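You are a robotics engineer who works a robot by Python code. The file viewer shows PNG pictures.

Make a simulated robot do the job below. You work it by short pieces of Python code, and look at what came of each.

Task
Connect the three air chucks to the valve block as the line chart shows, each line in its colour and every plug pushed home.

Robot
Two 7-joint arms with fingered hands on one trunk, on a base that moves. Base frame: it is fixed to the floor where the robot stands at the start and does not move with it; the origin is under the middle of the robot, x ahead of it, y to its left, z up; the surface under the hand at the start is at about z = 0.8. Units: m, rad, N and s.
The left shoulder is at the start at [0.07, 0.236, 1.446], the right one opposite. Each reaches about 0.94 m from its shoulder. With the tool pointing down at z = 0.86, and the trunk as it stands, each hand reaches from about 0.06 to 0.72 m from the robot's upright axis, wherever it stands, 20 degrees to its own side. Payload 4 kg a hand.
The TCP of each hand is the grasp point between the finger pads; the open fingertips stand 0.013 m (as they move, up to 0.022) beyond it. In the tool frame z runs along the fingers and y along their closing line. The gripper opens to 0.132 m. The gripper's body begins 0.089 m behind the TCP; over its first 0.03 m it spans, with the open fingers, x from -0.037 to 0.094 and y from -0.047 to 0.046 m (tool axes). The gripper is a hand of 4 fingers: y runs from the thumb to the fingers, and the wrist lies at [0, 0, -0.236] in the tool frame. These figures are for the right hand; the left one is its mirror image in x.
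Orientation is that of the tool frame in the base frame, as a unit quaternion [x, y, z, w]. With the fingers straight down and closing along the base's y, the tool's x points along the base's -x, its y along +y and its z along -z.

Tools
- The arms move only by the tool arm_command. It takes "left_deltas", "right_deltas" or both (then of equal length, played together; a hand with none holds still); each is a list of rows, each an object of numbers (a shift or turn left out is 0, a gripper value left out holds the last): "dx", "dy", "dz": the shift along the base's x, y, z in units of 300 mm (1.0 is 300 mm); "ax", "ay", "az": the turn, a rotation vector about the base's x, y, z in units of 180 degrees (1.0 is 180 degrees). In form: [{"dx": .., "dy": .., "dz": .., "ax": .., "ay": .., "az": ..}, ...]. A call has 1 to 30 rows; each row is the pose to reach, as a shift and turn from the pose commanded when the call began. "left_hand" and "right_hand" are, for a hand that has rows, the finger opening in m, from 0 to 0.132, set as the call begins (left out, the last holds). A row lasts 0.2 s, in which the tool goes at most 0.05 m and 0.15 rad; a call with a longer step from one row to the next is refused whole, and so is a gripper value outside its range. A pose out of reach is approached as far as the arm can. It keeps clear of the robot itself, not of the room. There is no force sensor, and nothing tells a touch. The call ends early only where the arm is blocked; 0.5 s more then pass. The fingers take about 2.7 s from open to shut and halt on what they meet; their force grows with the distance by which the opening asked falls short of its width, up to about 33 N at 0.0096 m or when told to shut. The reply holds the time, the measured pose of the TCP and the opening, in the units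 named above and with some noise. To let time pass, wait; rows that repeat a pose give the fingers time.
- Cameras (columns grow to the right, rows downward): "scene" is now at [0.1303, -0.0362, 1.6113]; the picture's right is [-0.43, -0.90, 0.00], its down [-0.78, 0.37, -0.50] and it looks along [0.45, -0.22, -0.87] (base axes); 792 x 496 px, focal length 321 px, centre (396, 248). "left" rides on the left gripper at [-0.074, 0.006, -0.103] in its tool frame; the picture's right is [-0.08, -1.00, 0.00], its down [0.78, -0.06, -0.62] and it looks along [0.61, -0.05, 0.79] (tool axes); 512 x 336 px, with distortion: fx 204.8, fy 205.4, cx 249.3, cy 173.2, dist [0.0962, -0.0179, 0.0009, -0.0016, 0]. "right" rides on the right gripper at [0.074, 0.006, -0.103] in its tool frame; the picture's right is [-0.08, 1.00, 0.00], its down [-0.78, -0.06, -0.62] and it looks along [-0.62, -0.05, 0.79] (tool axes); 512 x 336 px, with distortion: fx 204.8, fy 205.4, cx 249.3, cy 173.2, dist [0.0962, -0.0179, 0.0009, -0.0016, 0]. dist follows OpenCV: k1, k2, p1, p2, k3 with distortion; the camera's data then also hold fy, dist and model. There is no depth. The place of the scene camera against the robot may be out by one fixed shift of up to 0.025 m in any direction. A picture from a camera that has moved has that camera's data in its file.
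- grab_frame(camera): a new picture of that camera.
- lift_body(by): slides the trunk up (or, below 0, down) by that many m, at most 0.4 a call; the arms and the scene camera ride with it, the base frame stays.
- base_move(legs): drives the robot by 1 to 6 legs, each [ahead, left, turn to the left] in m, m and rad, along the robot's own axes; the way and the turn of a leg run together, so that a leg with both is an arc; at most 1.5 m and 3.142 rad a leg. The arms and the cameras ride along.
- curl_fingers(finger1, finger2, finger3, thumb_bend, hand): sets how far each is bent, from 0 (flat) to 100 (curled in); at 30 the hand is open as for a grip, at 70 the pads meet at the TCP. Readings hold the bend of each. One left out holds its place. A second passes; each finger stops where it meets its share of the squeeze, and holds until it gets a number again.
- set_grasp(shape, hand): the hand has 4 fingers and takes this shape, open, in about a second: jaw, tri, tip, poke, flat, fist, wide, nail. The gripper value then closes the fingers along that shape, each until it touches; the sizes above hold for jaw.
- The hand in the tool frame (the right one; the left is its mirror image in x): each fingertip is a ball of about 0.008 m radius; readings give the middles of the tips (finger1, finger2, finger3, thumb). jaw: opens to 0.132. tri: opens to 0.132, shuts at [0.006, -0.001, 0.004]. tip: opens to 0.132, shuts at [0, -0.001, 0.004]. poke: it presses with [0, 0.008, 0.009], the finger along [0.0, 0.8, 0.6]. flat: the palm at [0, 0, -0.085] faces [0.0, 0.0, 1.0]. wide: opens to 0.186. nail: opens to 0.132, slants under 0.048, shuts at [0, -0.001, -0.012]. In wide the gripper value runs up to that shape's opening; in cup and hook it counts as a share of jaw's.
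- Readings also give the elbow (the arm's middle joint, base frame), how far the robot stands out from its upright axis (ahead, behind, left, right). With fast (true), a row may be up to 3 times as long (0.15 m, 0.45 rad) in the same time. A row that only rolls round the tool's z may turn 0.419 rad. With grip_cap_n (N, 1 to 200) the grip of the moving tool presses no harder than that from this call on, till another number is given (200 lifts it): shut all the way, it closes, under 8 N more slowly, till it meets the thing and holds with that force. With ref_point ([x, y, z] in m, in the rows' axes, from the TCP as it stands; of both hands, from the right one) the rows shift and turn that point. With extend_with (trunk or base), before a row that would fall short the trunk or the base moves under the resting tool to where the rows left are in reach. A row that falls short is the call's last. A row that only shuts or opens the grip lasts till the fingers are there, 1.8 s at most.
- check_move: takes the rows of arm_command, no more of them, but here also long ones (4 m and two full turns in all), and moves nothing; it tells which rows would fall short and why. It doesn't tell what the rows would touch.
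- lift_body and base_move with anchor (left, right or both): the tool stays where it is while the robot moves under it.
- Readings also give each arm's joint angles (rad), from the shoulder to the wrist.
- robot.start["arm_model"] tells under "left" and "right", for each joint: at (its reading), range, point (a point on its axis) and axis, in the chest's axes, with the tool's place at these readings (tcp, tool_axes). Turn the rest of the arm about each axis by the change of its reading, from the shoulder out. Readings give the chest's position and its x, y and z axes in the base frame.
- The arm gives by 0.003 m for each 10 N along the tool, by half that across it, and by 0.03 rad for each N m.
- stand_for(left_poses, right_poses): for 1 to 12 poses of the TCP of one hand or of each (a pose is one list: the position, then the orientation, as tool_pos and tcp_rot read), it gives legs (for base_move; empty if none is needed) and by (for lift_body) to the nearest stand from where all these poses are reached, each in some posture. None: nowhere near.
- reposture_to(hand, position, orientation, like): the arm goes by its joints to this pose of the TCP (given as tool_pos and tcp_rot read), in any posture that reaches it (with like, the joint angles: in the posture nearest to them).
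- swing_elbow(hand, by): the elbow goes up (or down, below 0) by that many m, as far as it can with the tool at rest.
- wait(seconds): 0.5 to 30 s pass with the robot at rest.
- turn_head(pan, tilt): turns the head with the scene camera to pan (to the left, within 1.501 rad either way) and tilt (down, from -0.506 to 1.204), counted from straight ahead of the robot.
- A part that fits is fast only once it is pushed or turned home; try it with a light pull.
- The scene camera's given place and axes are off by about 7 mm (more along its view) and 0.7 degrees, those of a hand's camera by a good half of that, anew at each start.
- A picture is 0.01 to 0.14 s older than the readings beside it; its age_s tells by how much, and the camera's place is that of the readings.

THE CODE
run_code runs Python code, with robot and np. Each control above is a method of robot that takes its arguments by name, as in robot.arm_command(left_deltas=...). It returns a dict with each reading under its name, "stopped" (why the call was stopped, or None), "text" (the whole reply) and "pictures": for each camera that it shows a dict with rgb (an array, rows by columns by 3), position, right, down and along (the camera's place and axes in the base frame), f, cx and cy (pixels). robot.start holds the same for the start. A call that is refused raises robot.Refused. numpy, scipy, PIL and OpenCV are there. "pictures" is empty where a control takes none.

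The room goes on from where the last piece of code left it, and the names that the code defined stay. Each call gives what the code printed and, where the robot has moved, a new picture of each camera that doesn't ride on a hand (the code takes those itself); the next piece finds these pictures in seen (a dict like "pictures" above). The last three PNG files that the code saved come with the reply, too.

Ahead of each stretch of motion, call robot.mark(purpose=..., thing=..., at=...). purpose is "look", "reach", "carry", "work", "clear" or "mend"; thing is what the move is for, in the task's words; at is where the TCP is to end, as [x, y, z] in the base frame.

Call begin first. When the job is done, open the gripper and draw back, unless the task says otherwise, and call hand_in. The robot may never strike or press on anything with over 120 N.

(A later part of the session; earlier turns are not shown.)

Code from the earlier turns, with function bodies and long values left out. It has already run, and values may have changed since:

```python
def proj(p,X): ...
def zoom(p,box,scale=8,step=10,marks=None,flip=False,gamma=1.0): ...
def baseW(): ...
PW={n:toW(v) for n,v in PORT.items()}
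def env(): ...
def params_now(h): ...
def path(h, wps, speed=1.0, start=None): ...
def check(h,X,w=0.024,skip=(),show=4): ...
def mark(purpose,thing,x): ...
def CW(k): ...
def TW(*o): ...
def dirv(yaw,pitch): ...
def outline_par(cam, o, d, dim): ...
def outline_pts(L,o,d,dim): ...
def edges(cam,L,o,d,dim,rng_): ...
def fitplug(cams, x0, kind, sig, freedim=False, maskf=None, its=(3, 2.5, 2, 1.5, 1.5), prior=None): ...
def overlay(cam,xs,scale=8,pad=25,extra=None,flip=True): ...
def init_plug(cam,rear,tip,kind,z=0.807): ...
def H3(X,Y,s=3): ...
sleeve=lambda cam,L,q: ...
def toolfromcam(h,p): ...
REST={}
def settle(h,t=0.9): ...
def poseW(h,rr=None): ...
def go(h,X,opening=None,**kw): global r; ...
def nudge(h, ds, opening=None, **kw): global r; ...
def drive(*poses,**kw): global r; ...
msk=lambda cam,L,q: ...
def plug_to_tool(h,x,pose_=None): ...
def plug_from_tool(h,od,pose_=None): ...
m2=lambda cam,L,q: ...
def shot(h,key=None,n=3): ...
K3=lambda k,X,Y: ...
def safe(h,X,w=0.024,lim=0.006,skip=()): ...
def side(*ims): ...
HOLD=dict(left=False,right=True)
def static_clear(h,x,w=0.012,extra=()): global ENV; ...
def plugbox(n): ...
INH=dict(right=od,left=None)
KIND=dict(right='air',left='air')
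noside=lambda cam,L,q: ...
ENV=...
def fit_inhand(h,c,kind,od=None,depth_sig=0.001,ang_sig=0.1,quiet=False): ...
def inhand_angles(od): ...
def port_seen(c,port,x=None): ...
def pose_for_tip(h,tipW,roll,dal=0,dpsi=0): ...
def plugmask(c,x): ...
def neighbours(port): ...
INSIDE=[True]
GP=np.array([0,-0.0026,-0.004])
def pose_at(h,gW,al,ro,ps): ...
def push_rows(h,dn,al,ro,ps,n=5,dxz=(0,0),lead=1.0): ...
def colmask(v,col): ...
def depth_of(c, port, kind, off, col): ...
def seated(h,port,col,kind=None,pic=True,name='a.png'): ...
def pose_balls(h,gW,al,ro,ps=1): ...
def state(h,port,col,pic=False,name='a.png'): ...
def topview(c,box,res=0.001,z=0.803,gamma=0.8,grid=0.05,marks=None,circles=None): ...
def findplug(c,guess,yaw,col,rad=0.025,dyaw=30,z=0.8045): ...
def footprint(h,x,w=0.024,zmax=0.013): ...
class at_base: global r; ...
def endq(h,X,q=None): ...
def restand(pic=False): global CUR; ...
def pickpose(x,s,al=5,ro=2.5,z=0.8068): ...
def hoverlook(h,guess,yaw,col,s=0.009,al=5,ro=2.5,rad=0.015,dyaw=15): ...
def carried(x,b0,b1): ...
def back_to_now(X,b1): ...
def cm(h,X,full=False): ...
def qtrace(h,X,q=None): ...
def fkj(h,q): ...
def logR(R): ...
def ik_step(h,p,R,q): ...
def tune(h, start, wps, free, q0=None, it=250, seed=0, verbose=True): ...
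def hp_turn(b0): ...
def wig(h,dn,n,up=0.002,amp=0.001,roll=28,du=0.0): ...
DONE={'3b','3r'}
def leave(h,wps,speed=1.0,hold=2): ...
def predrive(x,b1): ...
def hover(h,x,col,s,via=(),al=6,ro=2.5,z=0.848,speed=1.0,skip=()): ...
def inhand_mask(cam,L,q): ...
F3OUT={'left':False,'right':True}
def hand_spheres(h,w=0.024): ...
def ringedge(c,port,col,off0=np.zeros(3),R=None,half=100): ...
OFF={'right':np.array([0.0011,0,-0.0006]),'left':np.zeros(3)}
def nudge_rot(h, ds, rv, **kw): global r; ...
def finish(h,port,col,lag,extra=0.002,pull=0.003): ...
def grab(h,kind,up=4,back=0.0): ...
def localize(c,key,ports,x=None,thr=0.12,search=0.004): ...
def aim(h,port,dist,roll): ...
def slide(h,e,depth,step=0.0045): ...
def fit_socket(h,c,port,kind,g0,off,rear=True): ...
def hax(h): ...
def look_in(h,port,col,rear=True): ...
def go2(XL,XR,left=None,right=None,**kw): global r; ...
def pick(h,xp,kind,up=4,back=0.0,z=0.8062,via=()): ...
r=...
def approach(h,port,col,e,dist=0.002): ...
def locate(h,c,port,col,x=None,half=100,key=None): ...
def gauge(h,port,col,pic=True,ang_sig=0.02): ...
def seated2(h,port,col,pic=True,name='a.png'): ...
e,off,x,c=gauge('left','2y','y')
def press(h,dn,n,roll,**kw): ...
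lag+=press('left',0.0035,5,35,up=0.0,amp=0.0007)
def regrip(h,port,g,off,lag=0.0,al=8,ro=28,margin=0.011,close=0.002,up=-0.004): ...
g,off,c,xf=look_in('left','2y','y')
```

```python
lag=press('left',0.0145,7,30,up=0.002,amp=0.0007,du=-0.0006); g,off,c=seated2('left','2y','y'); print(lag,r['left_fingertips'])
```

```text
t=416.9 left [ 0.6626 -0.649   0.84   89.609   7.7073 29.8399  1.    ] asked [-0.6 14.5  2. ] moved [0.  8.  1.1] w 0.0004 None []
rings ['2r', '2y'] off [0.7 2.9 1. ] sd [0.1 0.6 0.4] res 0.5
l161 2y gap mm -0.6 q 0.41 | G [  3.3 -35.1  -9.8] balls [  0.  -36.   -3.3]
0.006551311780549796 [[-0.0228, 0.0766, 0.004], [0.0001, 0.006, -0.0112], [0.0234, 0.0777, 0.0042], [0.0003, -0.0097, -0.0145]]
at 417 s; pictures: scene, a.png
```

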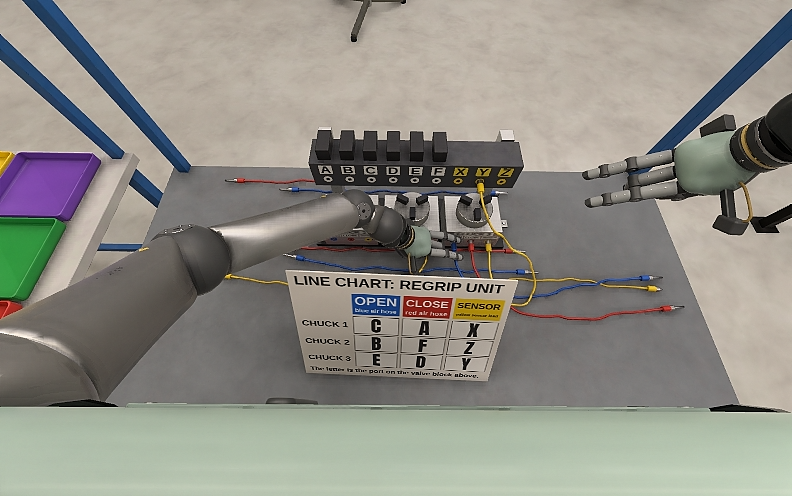

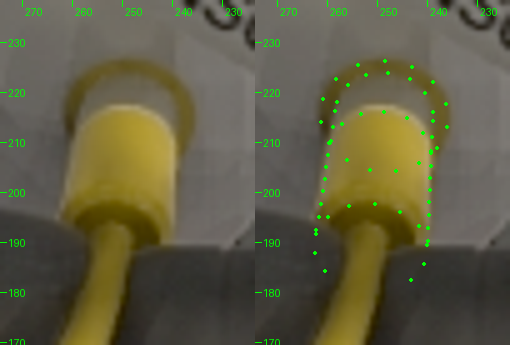

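```python
g,off,c=finish('left','2y','y',lag,extra=0.003,pull=0.002)
if g<0.0015:
    DONE.add('2y'); INSIDE[0]=False; HOLD['left']=False; INH['left']=None
    X=leave('left',[(0.56,-0.67,0.95,88,8,22,0),(0.36,-0.68,1.07,95,12,10,0),(0.16,-0.70,1.16,100,18,3,0)])
    mark('clear','yellow sensor lead',X[-1])
    if cm('left',X) and safe('left',X,lim=0.0):
        go('left',X,opening=0.024)
        cs=shot('scene'); topview(cs,(-0.13,0.6,-1.04,-0.32),0.001).save('b.png')
```

```text
t=417.6 left [ 0.6638 -0.6488  0.8408 89.5559  7.6652 29.6724  1.    ] asked [0. 3. 0.] moved [1.2 0.2 0.8] w 0.0004 None []
t=418.7 left [ 0.6628 -0.6517  0.8409 89.6222  8.0238 29.8827  1.    ] asked [  0.  -11.6  -1. ] moved [-1.  -2.9  0.1] w 0.0001 None []
rings ['2r', '2y'] off [0.4 3.8 1.1] sd [0.1 0.7 0.4] res 0.7
l162 2y gap mm 0.4 q 0.4 | G [  3.1 -36.8  -8.7] balls [ -0.1 -37.8  -2.3]
CM: every row is in reach
rows 17 ikerr 0.0001 q [ 1.11  1.49 -1.07  2.17 -1.38 -0.2   0.82] elb [ 0.   -1.03  1.43] | blocks:f3@0 11, chart:cam@6 13, table:thumb@0 17, jaw:box@0 29
t=423.9 left [  0.1586  -0.6988   1.1603 100.4294  18.081    3.0694   0.    ] err mm [-1.4  1.2  0.3] w 0.0237 elb [ 0.   -1.03  1.44] q [ 1.33  1.5  -1.3   2.17 -1.35 -0.2   0.83] []
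at 424 s; pictures: scene, a.png, b.png
```

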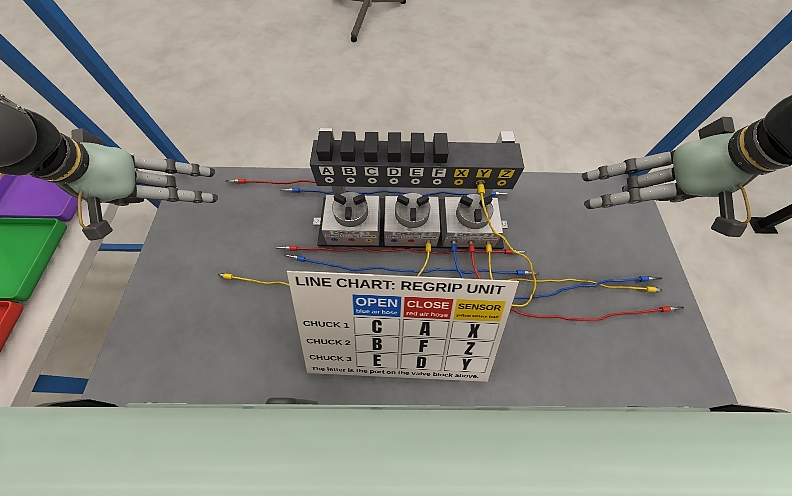

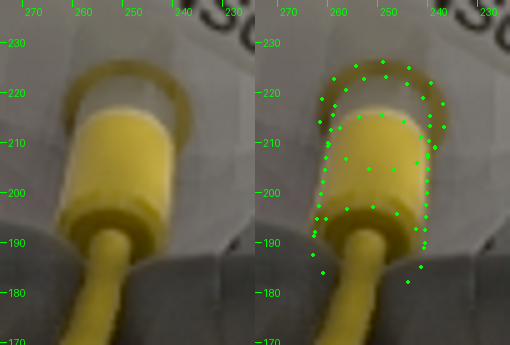

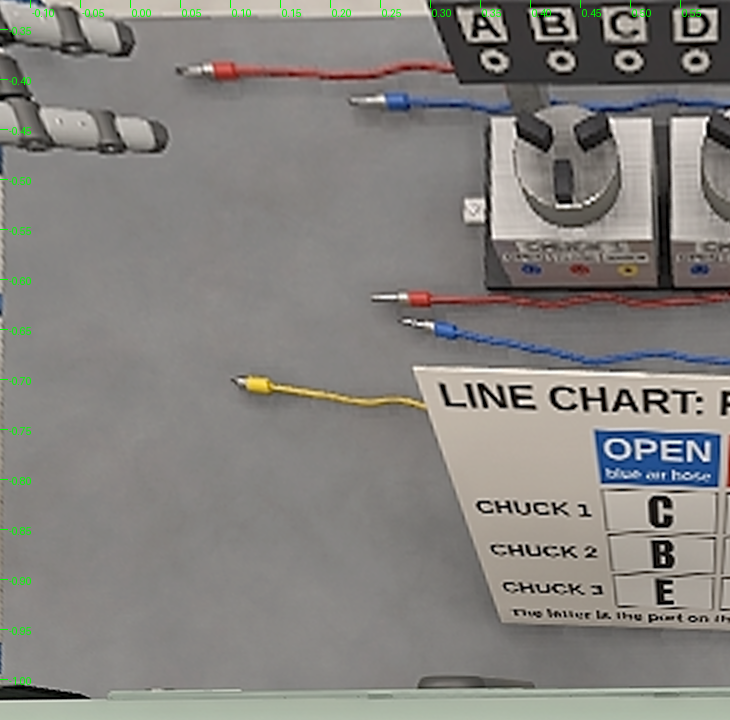

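```python
x=findplug(cs,np.array([0.14,-0.705]),170,'y',0.015,15); xpk=pickpose(x,0.0095,5,2.5)
B1_=(0.37,-1.14,112); st=carried(params_now('right'),baseW(),B1_); print(st)
with at_base(*B1_):
    X1=path('right',[(0.33,-0.66,1.12,140,10,3,0),(0.16,-0.70,0.94,165,5,2.5,0),xpk],start=st); check('right',X1,skip=('table',))
    r['right_joint angles']=endq('right',X1); HOLD['right']=True; KIND['right']='sen'; INH['right']=(np.array([0.007,-0.0025,-0.0036]),np.array([-1,0,0.])); pre=pose_for_tip('right',PW['Z']+[0,-0.012,0.0],40)
    WZ=[(0.20,-0.70,0.92,160,5,3,0),(0.42,-0.66,1.07,122,5,12,0),(0.66,-0.64,1.11,100,2,25,0),tuple(pre+[0.005,-0.016,0.045,0,0,-2,0]),tuple(pre)]
    X2=path('right',WZ,start=xpk); check('right',X2[1:],0.008,show=6); HOLD['right']=False
if cm('right',back_to_now(np.vstack([X1,X2]),B1_)):
    mark('reach','yellow sensor lead',xpk); b0=baseW(); drive(B1_); hp_turn(b0); restand()
    x,xp=hover('right',x,'y',0.0095,via=[(0.33,-0.66,1.12,140,10,3,0),(0.16,-0.70,0.94,165,5,2.5,0)],al=5,ro=2.5)
```

```text
plug [ 0.1407 -0.7058  0.8045] yaw 176.0 | coarse [ 0.1385 -0.708 ] 170 score 8.5 sd [0.57 0.65]
[  0.5721  -0.574    1.19   112.0208  14.7939   4.9359   0.    ]
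rows 16 ikerr 0.0001 q [ 1.06 -0.13 -1.99  0.79 -0.9  -0.08 -0.14] elb [ 0.39 -0.74  1.27] | solenoids:thumb@4 64, bar:thumb@5 69, chart:cam@8 97, postL:thumb@4 112
rows 20 ikerr 0.0001 q [ 1.14  1.61 -1.76  1.19 -0.95  0.93  0.06] elb [ 0.88 -0.84  1.43] | bar:plug@19 12, chart:cam@4 46, solenoids:f3@19 54, table:plug@0 56, postR:f3@19 66, jaw:thumb@19 95
CM: every row is in reach
base [ 0.3686 -1.1397  1.9545] None
CM: every row is in reach
rows 16 ikerr 0.0001 q [ 1.13 -0.05 -1.93  0.98 -0.97 -0.14 -0.06] elb [ 0.4  -0.72  1.29] | table:thumb@15 41, solenoids:thumb@4 64, bar:thumb@5 68, chart:cam@9 94
t=430.0 right [  0.1332  -0.7047   0.8458 175.9255   5.0628   2.7365   0.    ] err mm [ 1.9  0.4 -2.2] w 0.0246 elb [ 0.4  -0.71  1.3 ] q [ 1.19 -0.07 -2.06  1.03 -0.9  -0.07  0.04] []
plug [ 0.1391 -0.7059  0.8044] yaw 171.8 | coarse [ 0.1377 -0.7058] 171 score 12.2 sd [0.37 0.15]
pick [  0.1297  -0.7045   0.8068 171.7848   5.       2.5      0.    ] now [  0.1332  -0.7047   0.8458 175.9255   5.0628   2.7365   0.    ]
at 430 s; pictures: scene, a.png
```

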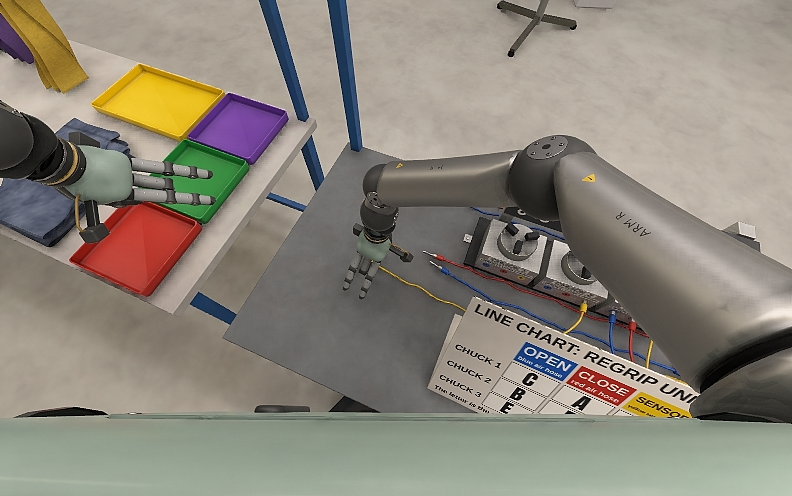

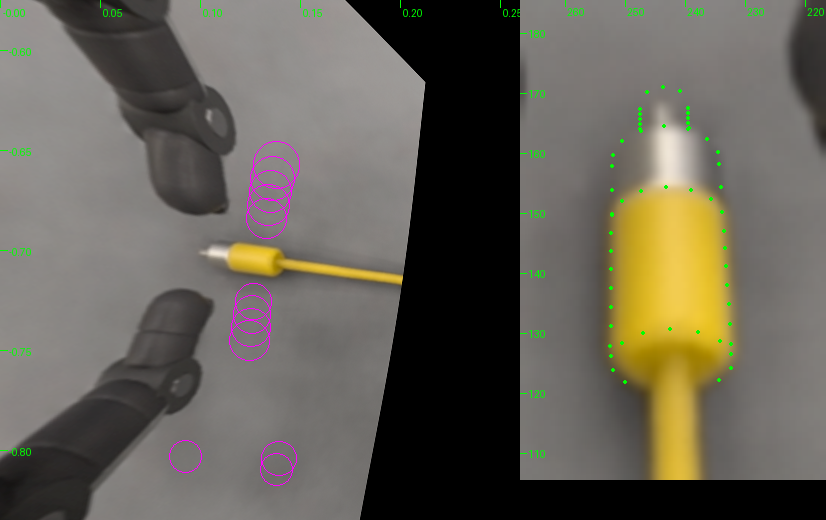

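```python
pick('right',xp,'sen',back=0.012)
```

```text
CM: every row is in reach
rows 3 ikerr 0.0002 q [ 1.08 -0.15 -2.09  0.8  -0.84 -0.03  0.01] elb [ 0.38 -0.74  1.28] | chart:forearm@2 139, blocks:cam@0 181, bar:forearm@1 183, plate:cam@2 183
t=430.8 right [  0.1293  -0.7045   0.8075 171.8982   4.9179   2.6166   0.    ] err mm [-0.4  0.   1.3] w 0.025 elb [ 0.38 -0.74  1.28] q [ 1.09 -0.13 -2.08  0.84 -0.86 -0.05  0.02] []
t=432.6 right [  0.1299  -0.7059   0.8087 171.8886   4.879    2.905    0.    ] asked [0 0 0] moved [ 0.6 -1.4  1.2] w 0.0099 None []
t=433.8 right [  0.1413  -0.704    0.8406 171.8982   5.1707   2.1924   0.    ] asked [11.9 -1.7 32. ] moved [11.4  1.9 32. ] w 0.0092 None []
in hand: s 0.0056 at [ 0.     -0.003  -0.0038] alpha 4.9 psi -1.0 | yaw,pitch [172.9   0.3]
[[0.0227, 0.0915, -0.0033], [-0.0007, 0.0103, -0.0105], [-0.0231, 0.0832, 0.0012], [0.0, -0.0163, -0.013]] [12.0, 73.0, 22.0, 55.0]
at 434 s; pictures: scene, a.png
```

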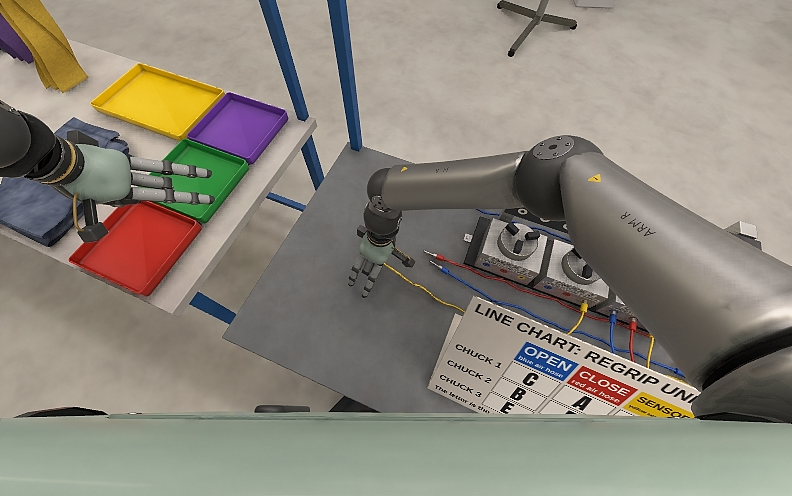

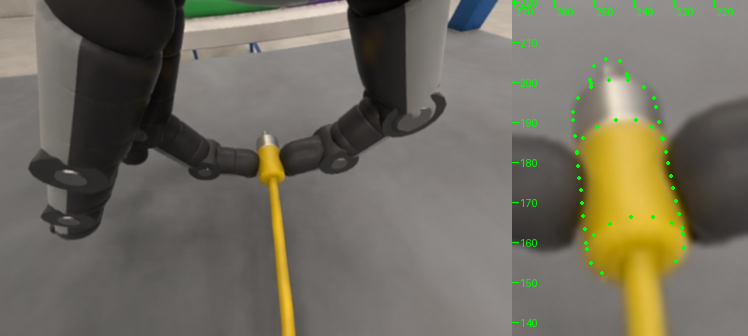

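```python
mark('carry','yellow sensor lead',PW['Z']+[0,-0.045,0])
pre=pose_for_tip('right',PW['Z']+[0,-0.012,0.0],40)
WZ=[(0.21,-0.695,0.92,158,5,3,0),(0.42,-0.645,1.04,118,3,12,0),(0.64,-0.63,1.085,98,1,22,0),(0.77,-0.622,1.092,92,0,32,0),tuple(pre+[0.003,-0.008,0.03,0,0,-2,0]),tuple(pre)]
X=path('right',WZ,speed=0.7); E0=ENV; ENV=E0+[plugbox('Y')]; ok=cm('right',X) and safe('right',X,0.008,lim=0.006); ENV=E0
if ok:
    go('right',X,opening=0.0,grip_cap_n=15); r=robot.curl_fingers(finger3=0,hand='right'); REST.clear(); F3OUT['right']=True; print(r['right_fingertips'])
    OFF['right']=np.zeros(3); e,off,x,c=gauge('right','Z','y')
```

```text
CM: every row is in reach
rows 27 ikerr 0.0001 q [ 1.36  1.61 -1.98  1.18 -0.97  0.93  0.04] elb [ 0.88 -0.84  1.43] | bar:plug@26 12, plugY:f2@26 26, table:plug@0 43, solenoids:plug@20 46
t=440.3 right [ 0.8121 -0.607   1.0394 90.1675  0.0428 40.314   0.    ] err mm [ 0.4 -1.7 -1.2] w 0.0073 elb [ 0.89 -0.85  1.43] q [ 1.3   1.63 -1.92  1.22 -0.95  0.92  0.05] []
[[0.0233, 0.0848, 0.0036], [0.0002, 0.0092, -0.0112], [-0.0225, 0.1007, -0.0101], [0.0, -0.0153, -0.0133]]
in hand: s 0.0064 at [ 0.     -0.003  -0.0038] alpha -0.2 psi -0.6 | yaw,pitch [90.3  0.5]
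rings ['F', 'Z'] off [-0.   0.2 -0.2] sd [0.2 0.2 0.2] res 0.4
r163 tip-port mm [  2.  -15.1  -0.6]
at 442 s; pictures: scene, a.png
```

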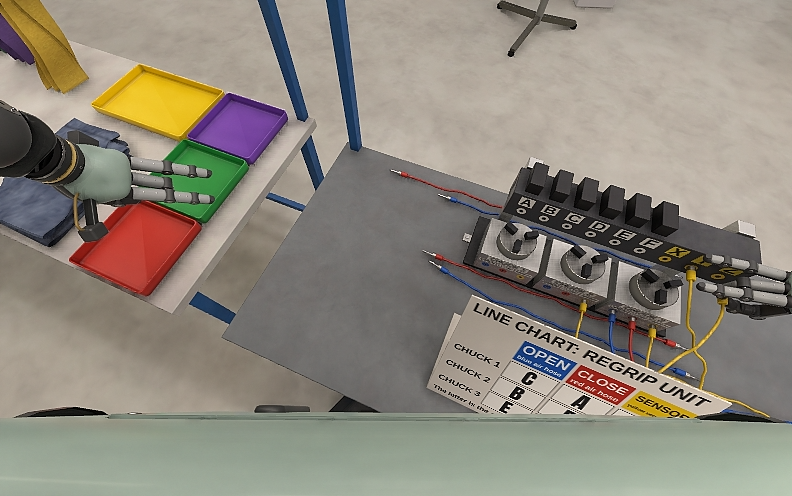

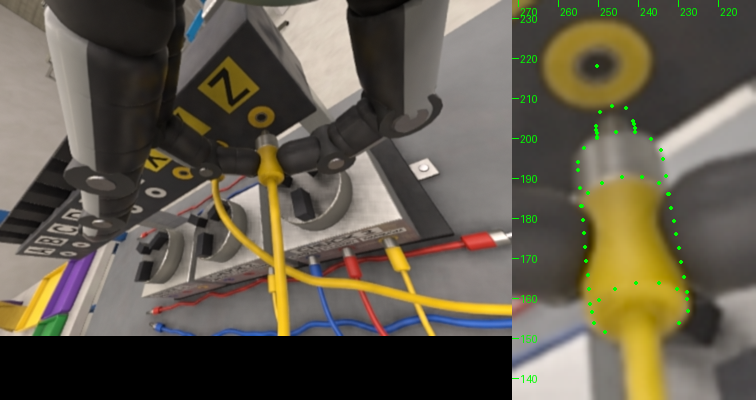

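```python
mark('work','yellow sensor lead',PW['Z']+[0,-0.025,0])
e,off,x,c=approach('right','Z','y',e)
if np.hypot(e[0],e[2])<0.002 and -0.005<e[1]<0:
    lag=slide('right',e,0.0135,0.003); g,off,c=seated2('right','Z','y',name='b.png'); print(lag)
```

```text
t=443.2 right [ 0.8093 -0.5961  1.0394 89.9922 -0.079  40.3422  0.    ] asked [-2.  13.1  0.6] moved [-4.2 11.7 -0.7] w 0.087 None []
in hand: s 0.0061 at [ 0.     -0.0026 -0.0037] alpha 0.7 psi 0.7 | yaw,pitch [90. -1.]
rings ['F', 'X', 'Z'] off [2.3 1.3 0.1] sd [0.2 0.2 0.1] res 0.4
r164 tip-port mm [-0.  -2.  -1.7]
t=445.2 right [ 0.8119 -0.5834  1.0411 89.6273 -0.4126 40.2428  0.    ] asked [ 0.  15.5  1.7] moved [ 2.7 12.7  1.8] w 0.0868 None []
rings ['F', 'X'] off [ 0.4 -0.3  0.9] sd [0.9 0.5 0.5] res 0.2
r165 Z gap mm 7.2 q 0.53 | G [  1.  -23.8   1.7] balls [  5.4 -23.8   7.5]
0.0028299998996978645
at 445 s; pictures: scene, a.png, b.png
```

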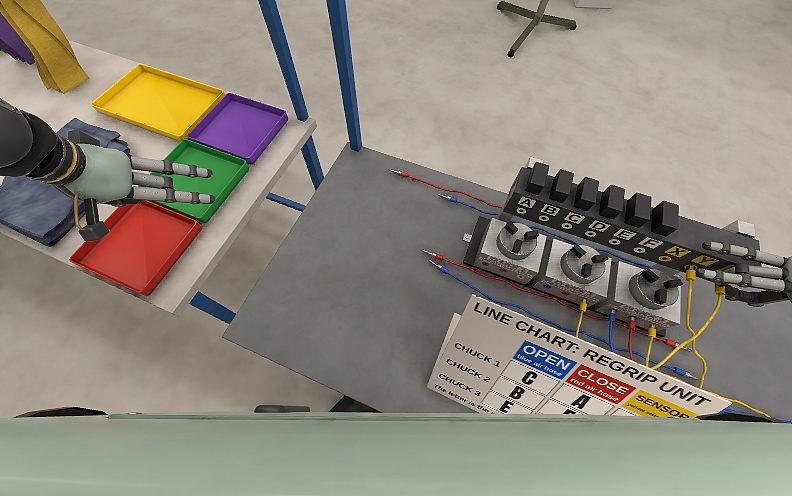

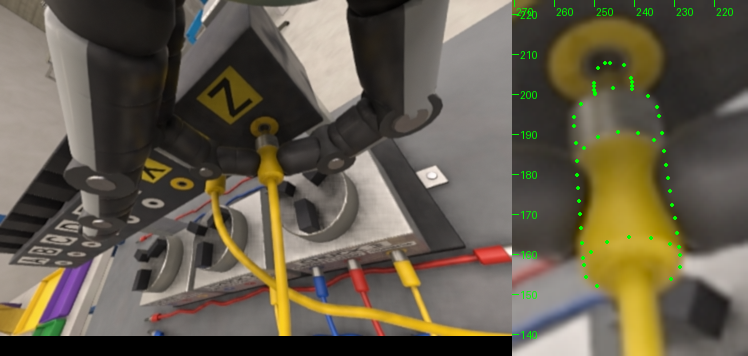

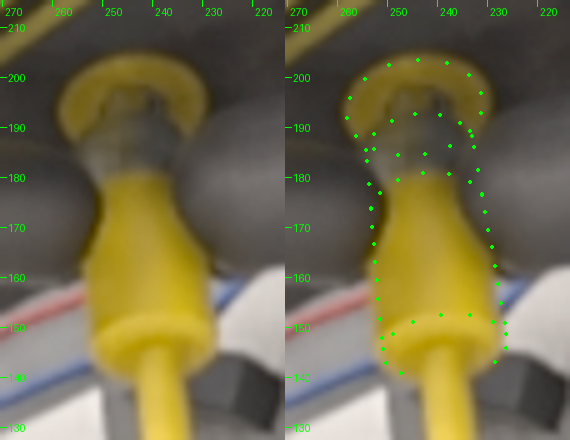

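```python
print(r['time_s'], r['right_fingertips'])
g,off,c=seated2('right','Z','y',pic=False)
od0=(np.array([0.012,-0.0026,-0.0037]),np.array([-1,0,0.])); x,od=fit_inhand('right',c,'sen',od=od0,ang_sig=0.08,depth_sig=0.0005)
print('tip-port',np.round((x[:3]+x[7]*dirv(*x[3:5])+off-PW['Z'])*1000,1))
xs_=fit_socket('right',c,'Z','sen',g,off)
side(zoom(c,(215,125,275,215),9,flip=True,gamma=0.5),overlay(c,[x],9,15,extra=proj(c,[PW['Z']-off]))).save('a.png')
```

```text
445.2 [[0.0233, 0.0848, 0.0036], [0.0002, 0.0092, -0.0112], [-0.0225, 0.1007, -0.0101], [-0.0001, -0.0138, -0.0128]]
rings ['F', 'X'] off [ 0.4 -0.3  0.9] sd [0.9 0.5 0.4] res 0.2
r166 Z gap mm 7.2 q 0.53 | G [  1.  -23.8   1.7] balls [  5.4 -23.8   7.5]
in hand: s 0.0134 at [ 0.     -0.0022 -0.0037] alpha 1.2 psi -0.3 | yaw,pitch [90.8 -1. ]
tip-port [0.  1.8 1.3]
gap 7.7 yaw,pitch [90.  -1.9] +- [0.8 1. ] rear [  0.  -36.7   1.2]
gap 6.2 yaw,pitch [85.9  6.5] +- [0.8 1.2] rear [ -2.5 -34.8  -4.1]
gap 1.5 yaw,pitch [82.  20.3] +- [1.4 1.8] rear [ -4.1 -28.3 -10.7]
at 445 s; pictures: a.png
```

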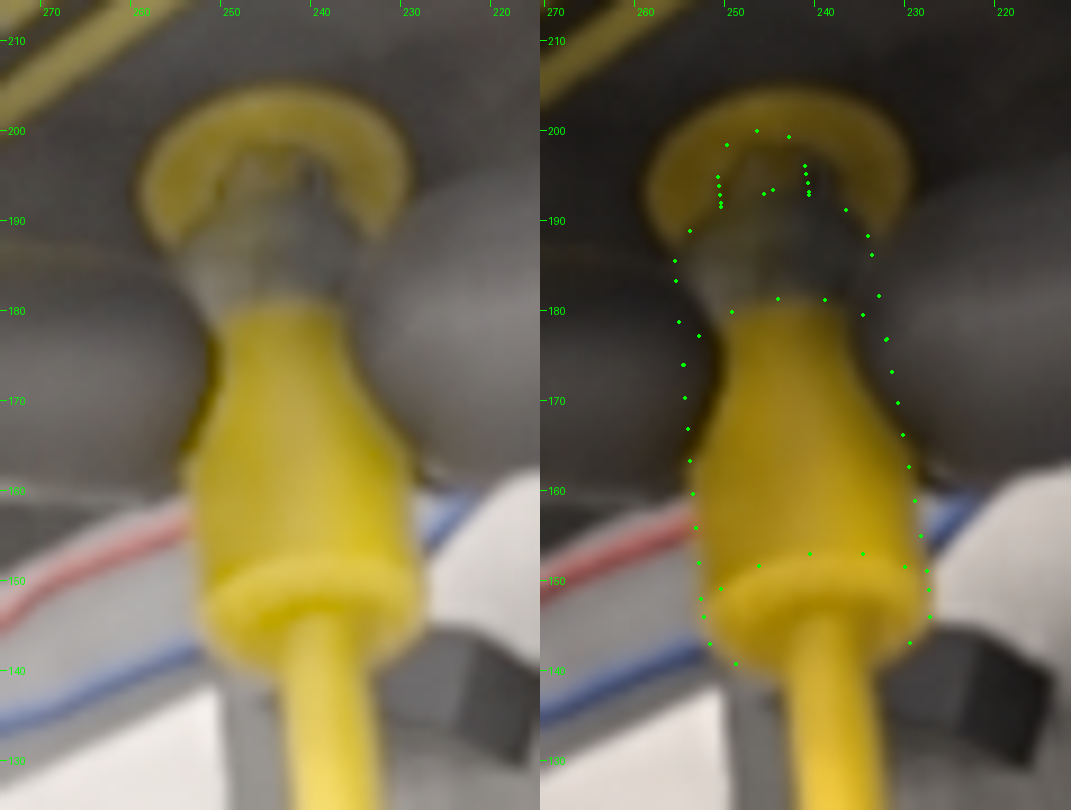

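```python
mark('mend','yellow sensor lead',PW['Z']+[0,-0.02,0])
p0,R0=poseW('right')
ds=[np.array([0,-0.0028,0]),np.array([0,-0.0035,-0.0015])]+[w_+[0,-0.0035,-0.0015] for w_ in wig('right',0.0085,6,up=0.0,amp=0.0005,roll=40)]
nudge('right',ds); p1,R1=poseW('right'); lag+=0.005-(p1+R1@GP-p0-R0@GP)[1]
g,off,c=seated2('right','Z','y'); x,od=fit_inhand('right',c,'sen',od=od,ang_sig=0.08,depth_sig=0.0005); print('tip-port',np.round((x[:3]+x[7]*dirv(*x[3:5])+off-PW['Z'])*1000,1),lag)
```

```text
t=447.0 right [ 0.811  -0.5782  1.0388 89.7315 -0.4216 40.183   0.    ] asked [ 0.   5.  -1.5] moved [-1.   5.2 -2.4] w 0.0871 None []
rings ['F', 'X'] off [ 1.4 -0.2  1.2] sd [0.9 0.5 0.4] res 0.2
r167 Z gap mm 4.0 q 0.55 | G [  1.  -18.6  -0.4] balls [  5.4 -18.6   5.4]
in hand: s 0.0138 at [ 0.     -0.0021 -0.0037] alpha 3.3 psi -1.0 | yaw,pitch [92.9 -2.2]
tip-port [-0.8  6.6 -1.3] 0.0026515093807680168
at 447 s; pictures: scene, a.png
```

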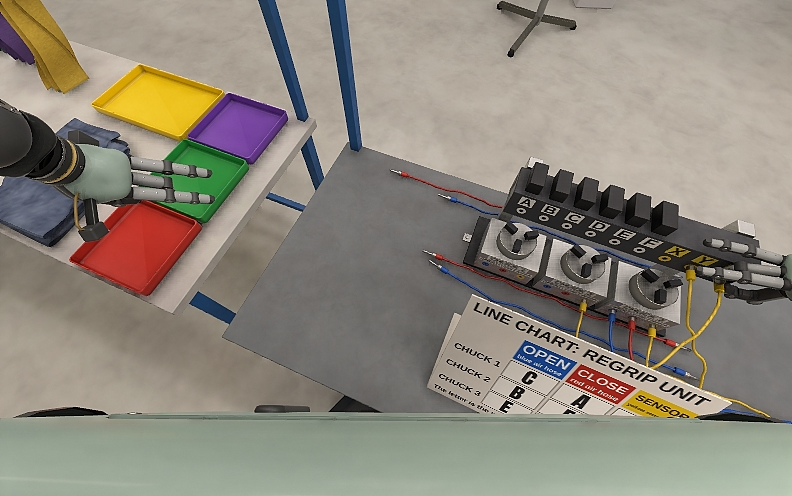

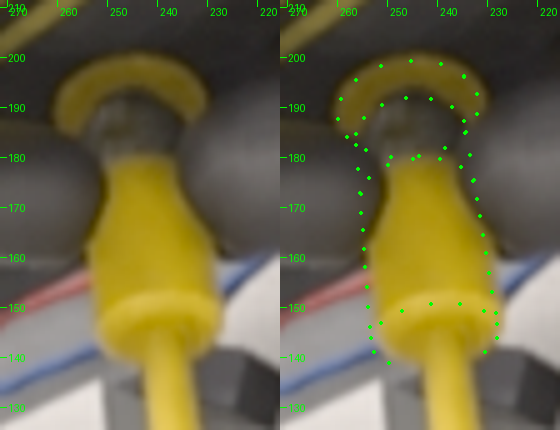

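```python
mark('work','yellow sensor lead',PW['Z']+[0,-0.036,0])
regrip('right','Z',0.004,off,lag=0.0021,ro=32,margin=0.0125,up=-0.0055); g,off,c,xf=look_in('right','Z','y')
```

```text
t=447.6 right [ 0.8109 -0.5782  1.039  89.8095 -0.3157 40.1711  0.    ] asked [ 0.  -2.1  0. ] moved [-0.1  0.   0.2] w 0.0871 None []
t=450.2 right [ 0.8057 -0.6025  1.0277 90.2277  8.0401 31.8943  1.    ] err mm [-1.4  2.6  1.1] w 0.02 elb [ 0.9  -0.89  1.44] q [ 1.42  1.78 -1.99  1.48 -0.76  0.61  0.21] []
t=452.1 right [ 0.8047 -0.6027  1.0281 90.2288  8.0378 31.9496  1.    ] asked [-1.1  0.   1. ] moved [-1.  -0.2  0.4] w 0.0 None []
[[0.0235, 0.0925, -0.0037], [0.0002, 0.0063, -0.0119], [-0.023, 0.0937, -0.0044], [-0.0001, -0.0093, -0.013]]
rings ['F', 'X'] off [ 1.5 -0.5  1.1] sd [0.7 0.6 0.3] res 0.3
r168 Z gap mm 5.8 q 0.35 | G [ -4.1 -42.3 -11.5] balls [ -0.6 -43.3  -5.1]
gap 4.8 yaw,pitch [91.1  1.5] +- [0.5 0.7] rear [  0.8 -33.7  -0.9]
gap 3.3 yaw,pitch [89.9  5. ] +- [0.6 1.2] rear [ -0.  -32.2  -2.8]
gap 2.0 yaw,pitch [89.1  9.2] +- [0.6 0.9] rear [ -0.6 -30.6  -4.9]
at 452 s; pictures: scene, a.png
```

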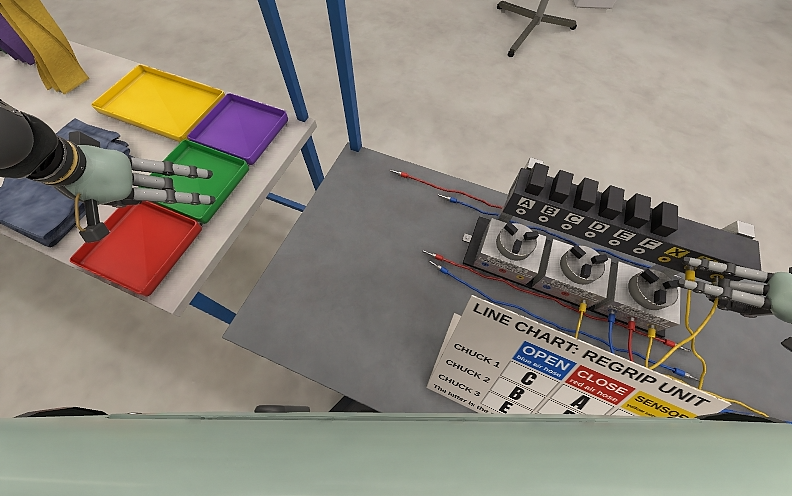

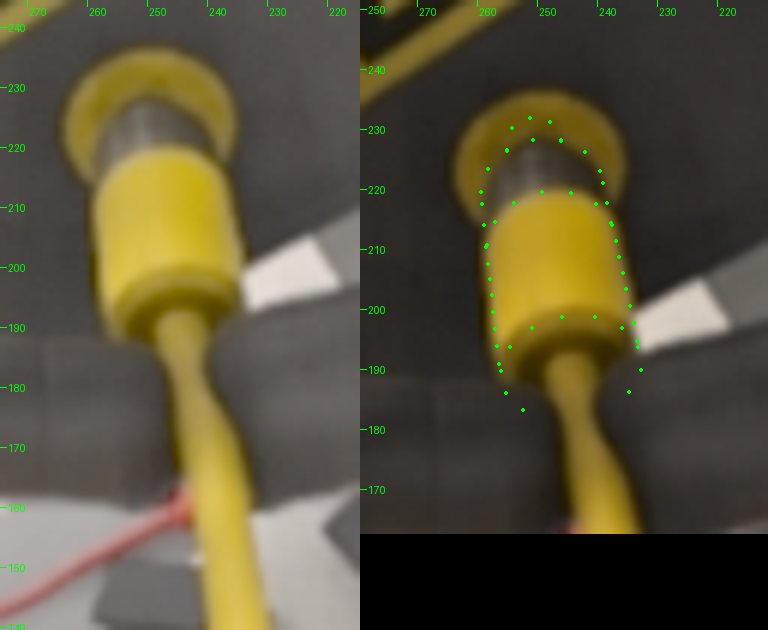

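```python
lag=press('right',0.0148,7,32,up=0.0028,amp=0.0007,du=0.0); g,off,c=seated2('right','Z','y',name='b.png'); print(lag)
if g<0.0018: g,off,c=finish('right','Z','y',lag,extra=max(0.0015,0.0095-lag),pull=0.002)
```

```text
t=453.9 right [ 0.8062 -0.597   1.0309 89.6194  7.5835 31.9349  1.    ] asked [ 0.  14.8  2.8] moved [1.4 5.7 2.7] w 0.0 None []
rings ['X'] off [ 1.2 -0.4 -0. ] sd [1.6 1.5 0.8] res 0.0
r169 Z gap mm 0.2 q 0.33 | G [ -3.  -36.5  -9.9] balls [  0.5 -37.5  -3.5]
0.009085928516646743
t=454.8 right [ 0.8062 -0.596   1.0298 89.5755  7.6213 31.9252  1.    ] asked [0.  1.5 0. ] moved [ 0.   1.  -1.1] w 0.0 None []
t=455.9 right [ 0.8046 -0.599   1.0314 90.1681  8.0967 32.0391  1.    ] asked [  0.  -12.6  -1. ] moved [-1.6 -3.   1.6] w 0.0 None []
rings ['X'] off [ 1.8  0.  -0.7] sd [1.6 1.5 0.8] res 0.0
r170 Z gap mm 1.4 q 0.31 | G [ -4. -38. -10.] balls [ -0.5 -39.1  -3.7]
at 456 s; pictures: scene, b.png, a.png
```

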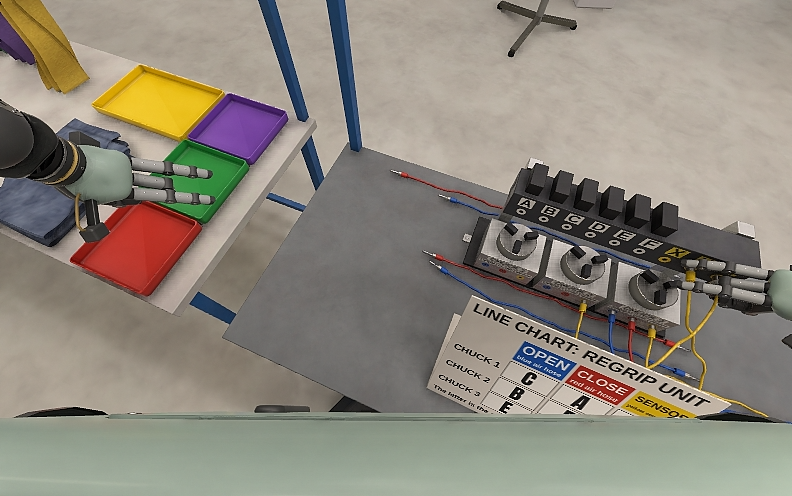

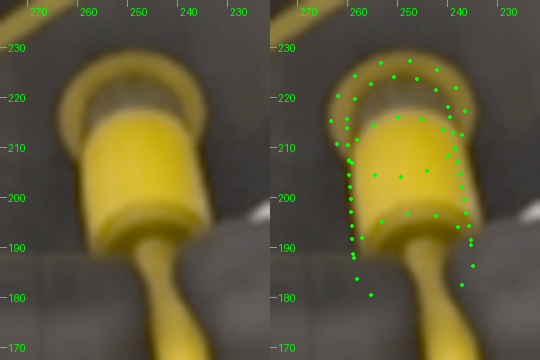

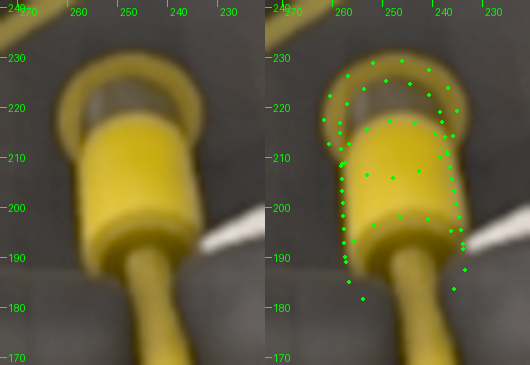

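```python
DONE.add('Z'); INSIDE[0]=False; HOLD['right']=False; INH['right']=None
BA_=(0.37,-1.085,70); BB_=(0.54,-1.15,90)
stA=(0.12,-0.46,1.04,168,8,3,0); tL=predrive(stA,BA_); print(tL)
XL=path('left',[tL]); XR=leave('right',[(0.83,-0.62,1.20,100,15,12,0)]); check('left',XL); check('right',XR); qL=endq('left',XL)
with at_base(*BA_,q={'left':qL}):
    print('right rides to',np.round(carried(XR[-1],[0.3686,-1.1397,1.9545],BA_),2))
    X1=path('left',[(0.095,-0.392,0.87,180,5,3,0),(0.092,-0.389,0.807,180,5,3,0)],start=stA); check('left',X1,skip=('table',))
    r['left_joint angles']=endq('left',X1); HOLD['left']=True; KIND['left']='air'; INH['left']=(np.array([-0.008,-0.0025,-0.0036]),np.array([1,0,0.]))
    wps=[(0.07,-0.395,0.92,175,8,3,0),(0.05,-0.43,1.12,150,22,5,0),(0.07,-0.47,1.34,110,42,5,0),(0.10,-0.50,1.50,80,55,5,0)]
    W2=tune('left',X1[-1],wps,[(5,3,3),(15,12,12),(20,15,15),(15,8,12)],it=100); X2=path('left',W2,start=X1[-1]); check('left',X2[2:],0.008); HOLD['left']=False
print('after drive',np.round(carried(X2[-1],np.r_[BA_[:2],np.radians(BA_[2])],BB_),3))
cm('left',np.vstack([XL[::2],back_to_now(np.vstack([X1,X2]),BA_)])); cm('right',XR)
```

```text
[ -0.2311  -0.8426   1.04   209.9998   8.       3.       0.    ]
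rows 13 ikerr 0.0 q [ 1.31  1.1  -1.55  1.61 -1.41 -0.27  2.21] elb [-0.21 -1.11  1.4 ] | bench2:thumb@12 70, table:thumb@12 249, upL:f1@8 381, sign:forearm@12 431
rows 8 ikerr 0.0001 q [ 1.42  2.01 -1.37  1.83 -1.34  0.27  0.12] elb [ 0.91 -0.97  1.47] | bar:f3@0 8, solenoids:f3@0 56, postR:f3@0 67, jaw:thumb@0 85
right rides to [ 1.06 -1.01  1.2  58.02 15.   12.    0.  ]
rows 7 ikerr 0.0002 q [ 0.98  0.44 -1.86  0.21 -0.87  0.25  1.91] elb [ 0.15 -0.65  1.26] | sign:forearm@0 79, upL:box@6 137, bar:cam@0 176, postL:cam@0 183
cost 0.38 its 99
[[175, 6, 4], [139, 24, 17], [92, 48, 16], [78, 58, 12]]
rows 18 ikerr 0.0001 q [ 1.58  1.73 -0.66  2.28 -1.43  0.03  0.88] elb [-0.16 -0.85  1.47] | sign:plug@13 66, upL:plug@4 96, table:plug@0 103, bench2:plug@2 232
after drive [ 0.086 -0.693  1.5   98.459 57.553 11.853  0.   ]
CM: every row is in reach
CM: every row is in reach
at 456 s; pictures: scene
```

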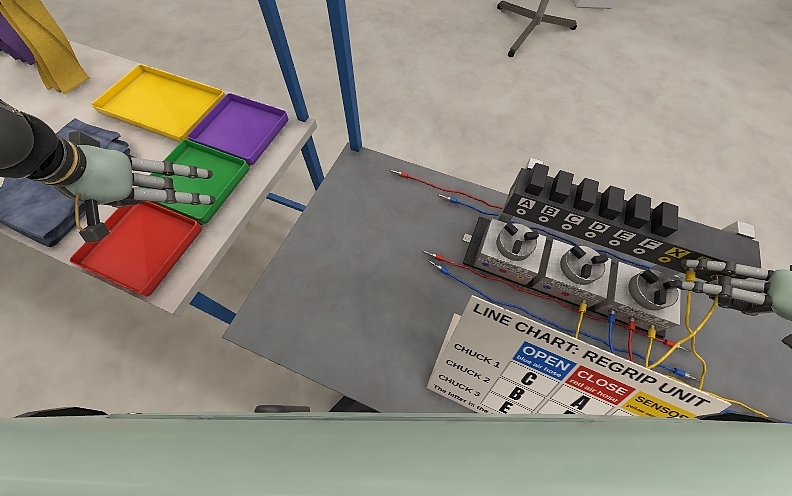

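```python
BA_=(0.36,-1.07,69); tL=predrive(stA,BA_); XL=path('left',[tL])
mark('clear','yellow sensor lead',XR[-1]); go2(XL,XR,right=0.024)
mark('reach','red air hose',np.array([0.092,-0.389,0.81])); b0=baseW(); drive(BA_); hp_turn(b0); restand()
c=shot('left'); x=findplug(c,np.array([0.103,-0.39]),180,'r',0.02,15)
if np.linalg.norm(x[:2]-[0.103,-0.39])<0.02: x,xp=hover('left',x,'r',0.0115,al=5,ro=3)
```

```text
t=459.7 left [ -0.219  -0.856   1.04  210.914   7.98    3.113   0.   ] err [0.1 1.6 0. ] q [ 1.53  1.14 -1.85  1.73 -1.31 -0.2   2.32]
t=459.7 right [ 0.831 -0.619  1.199 99.845 15.003 11.879  0.   ] err [ 0.7  1.4 -0.5] q [ 1.23  2.05 -1.28  1.86 -1.22  0.33  0.15]
None
base [ 0.357  -1.0727  1.195 ] None
plug [ 0.1063 -0.3925  0.8044] yaw 180.2 | coarse [ 0.1055 -0.392 ] 180 score 12.2 sd [0.3  0.35]
CM: every row is in reach
rows 6 ikerr 0.0001 q [ 1.14  0.77 -1.92  0.9  -0.87  0.03  2.19] elb [ 0.05 -0.62  1.33] | table:thumb@5 41, sign:forearm@0 87, upL:box@5 140, bar:cam@0 169
t=464.3 left [  0.0956  -0.3917   0.8464 180.2637   5.0828   3.0338   0.    ] err mm [ 0.8  0.8 -1.6] w 0.0237 elb [ 0.04 -0.61  1.33] q [ 1.15  0.79 -1.92  0.94 -0.87  0.01  2.19] []
plug [ 0.1072 -0.3925  0.8042] yaw 180.9 | coarse [ 0.1048 -0.3925] 180 score 12.9 sd [0.4  0.15]
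pick [  0.0957  -0.3926   0.8068 180.9099   5.       3.       0.    ] now [  0.0956  -0.3917   0.8464 180.2637   5.0828   3.0338   0.    ]
at 464 s; pictures: scene, a.png
```

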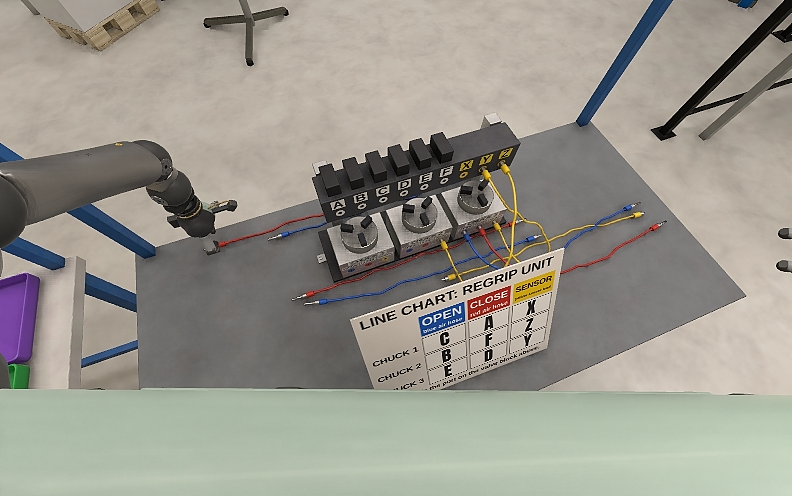

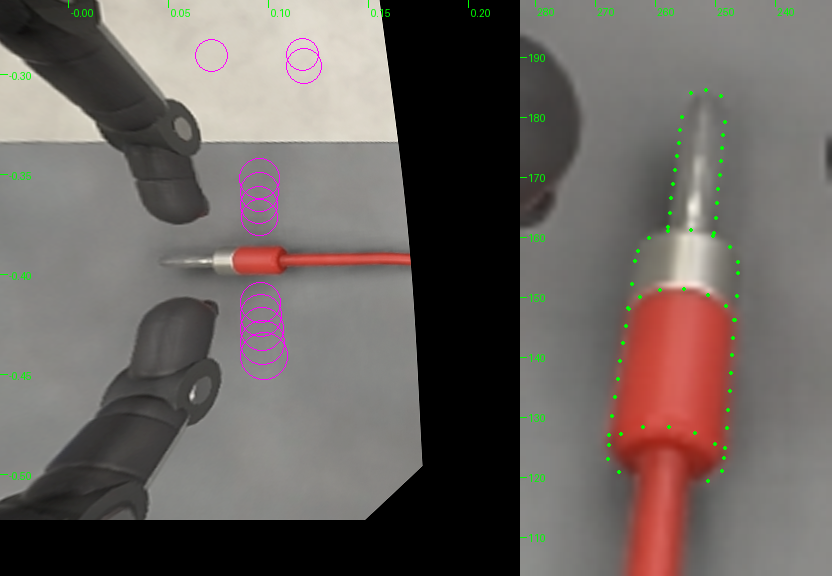

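```python
if pick('left',xp,'air') and 0.004<abs(INH['left'][0][0])<0.012:
    mark('carry','red air hose',PW['2r']+[0,-0.065,0]); xs=params_now('left')
    wps=[(0.07,-0.393,0.92,175,6,4,0),(0.04,-0.41,1.12,139,24,15,0),(0.05,-0.445,1.34,95,46,14,0),(0.085,-0.50,1.50,80,58,10,0)]
    W2=tune('left',xs,wps,[(5,3,3),(15,12,12),(20,15,15),(15,8,12)],it=100); X=path('left',W2,speed=0.7)
    if cm('left',X) and safe('left',X,0.008,lim=0.02): go('left',X,opening=0.0,grip_cap_n=15)
```

```text
CM: every row is in reach
rows 3 ikerr 0.0 q [ 1.05  0.66 -1.94  0.71 -0.8   0.1   2.17] elb [ 0.08 -0.62  1.29] | upL:box@0 141, sign:forearm@0 189, plate:cam@2 191, blocks:cam@2 215
t=465.4 left [  0.0977  -0.3933   0.8085 180.7236   5.035    3.0095   0.    ] err mm [ 2.  -0.6  2.3] w 0.0239 elb [ 0.07 -0.62  1.29] q [ 1.06  0.69 -1.92  0.75 -0.82  0.07  2.16] []
t=467.3 left [  0.0961  -0.3932   0.8072 180.6332   5.1046   3.0526   0.    ] asked [0 0 0] moved [-1.6  0.  -1.3] w 0.0098 None []
t=468.5 left [  0.0958  -0.3936   0.8395 180.6085   5.2349   3.0754   0.    ] asked [ 0.  0. 32.] moved [-0.3 -0.4 32.3] w 0.0088 None []
in hand: s 0.0068 at [ 0.     -0.0024 -0.0037] alpha 2.6 psi -0.1 | yaw,pitch [-179.4    2.6]
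[[-0.0231, 0.0827, 0.0011], [0.0003, 0.0109, -0.0106], [0.0224, 0.0916, -0.0038], [0.0002, -0.0164, -0.0129]] [22.0, 73.0, 12.0, 56.0]
cost 0.1 its 99
[[177, 6, 4], [136, 22, 18], [80, 51, 17], [69, 66, 11]]
CM: every row is in reach
rows 29 ikerr 0.0002 q [ 2.09  1.92 -1.13  2.34 -1.27  0.1   0.65] elb [-0.18 -0.88  1.41] | table:f1@0 42, sign:plug@22 43, upL:plug@9 82, plate:cam@0 219
t=474.8 left [ 0.0852 -0.4989  1.4997 68.9038 65.7167 11.148   0.    ] err mm [ 0.2  1.1 -0.3] w 0.0074 elb [-0.18 -0.88  1.42] q [ 2.04  1.93 -1.1   2.34 -1.25  0.1   0.65] []
at 477 s; pictures: scene, a.png
```

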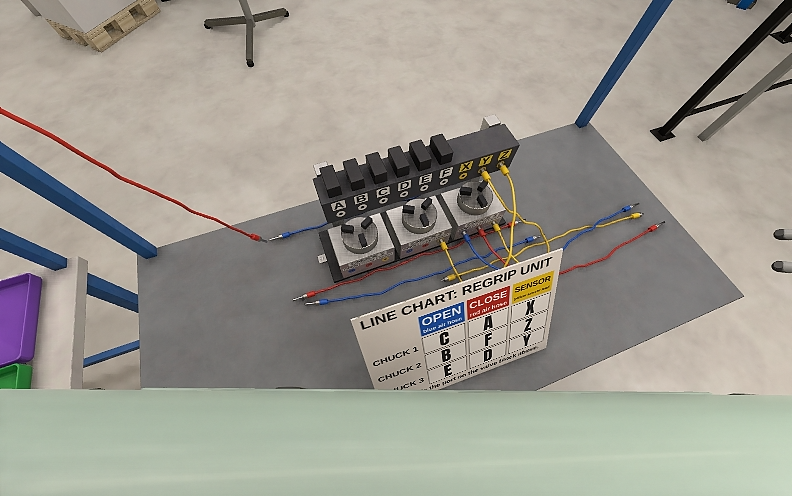

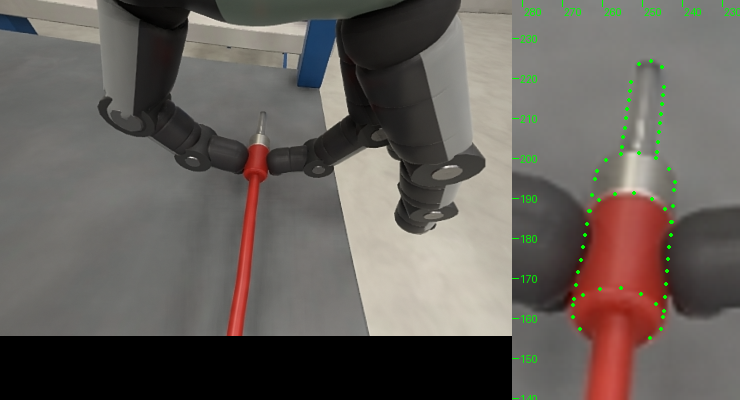

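```python
BB_=(0.56,-1.18,90); st=carried(params_now('left'),baseW(),BB_); print(st)
pre=pose_for_tip('left',PW['2r']+[0,-0.010,0.0],25)
wps=[(0.06,-0.82,1.44,85,55,5,0),(0.11,-0.82,1.31,72,42,10,0),(0.26,-0.73,1.12,55,15,14,0),(0.45,-0.685,0.96,64,3,20,0),tuple(pre+[-0.015,-0.012,0.025,-5,0,-1,0]),tuple(pre)]
with at_base(*BB_):
    W3=tune('left',st,wps,[(20,15,20),(15,12,15),(8,8,10),(5,4,5),(0,0,0),(0,0,0)],it=130); X=path('left',W3,speed=0.7,start=st); bb=check('left',X,0.008,show=5)
if cm('left',back_to_now(X,BB_)) and min(v[0] for v in bb.values())>0.008:
    b0=baseW(); drive(BB_); hp_turn(b0); restand()
    X=path('left',W3,speed=0.7)
    if safe('left',X,0.008,lim=0.008):
        go('left',X); OFF['left']=np.array([0,0.002,0.001]); e,off,x,c=gauge('left','2r','r')
```

```text
[ 0.0979 -0.7447  1.4997 90.4009 65.7167 11.148   0.    ]
cost 0.06 its 129
[[82, 60, 5], [72, 42, 9], [56, 15, 11], [64, 3, 20], [85, 0, 24], [90, 0, 25]]
rows 32 ikerr 0.0 q [ 1.03  0.19 -1.77  1.1  -0.72 -0.04  0.81] elb [ 0.29 -0.82  1.27] | blocks:plug@31 10, chart:f1@18 12, plate:plug@31 34, table:thumb@31 35, chuck:plug@28 36
CM: every row is in reach
base [ 0.5662 -1.1808  1.5714] None
rows 32 ikerr 0.0 q [ 1.03  0.2  -1.77  1.1  -0.72 -0.04  0.8 ] elb [ 0.29 -0.82  1.27] | blocks:plug@31 10, chart:f1@18 12, plate:plug@31 34, table:thumb@31 35
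t=494.5 left [ 0.6127 -0.6729  0.8498 89.8208 -0.1602 25.2019  0.    ] err mm [-1.6 -0.4 -1.5] w 0.007 elb [ 0.28 -0.82  1.25] q [ 0.96  0.23 -1.63  1.11 -0.79 -0.11  0.71] []
in hand: s 0.0075 at [ 0.     -0.0026 -0.0036] alpha 2.3 psi -2.0 | yaw,pitch [86.9 -1.4]
rings ['2b', '2r'] off [1.1 2.3 1.5] sd [0.1 0.5 0.4] res 0.3
l171 tip-port mm [ 2.3 -8.9 -1.4]
at 495 s; pictures: scene, a.png
```

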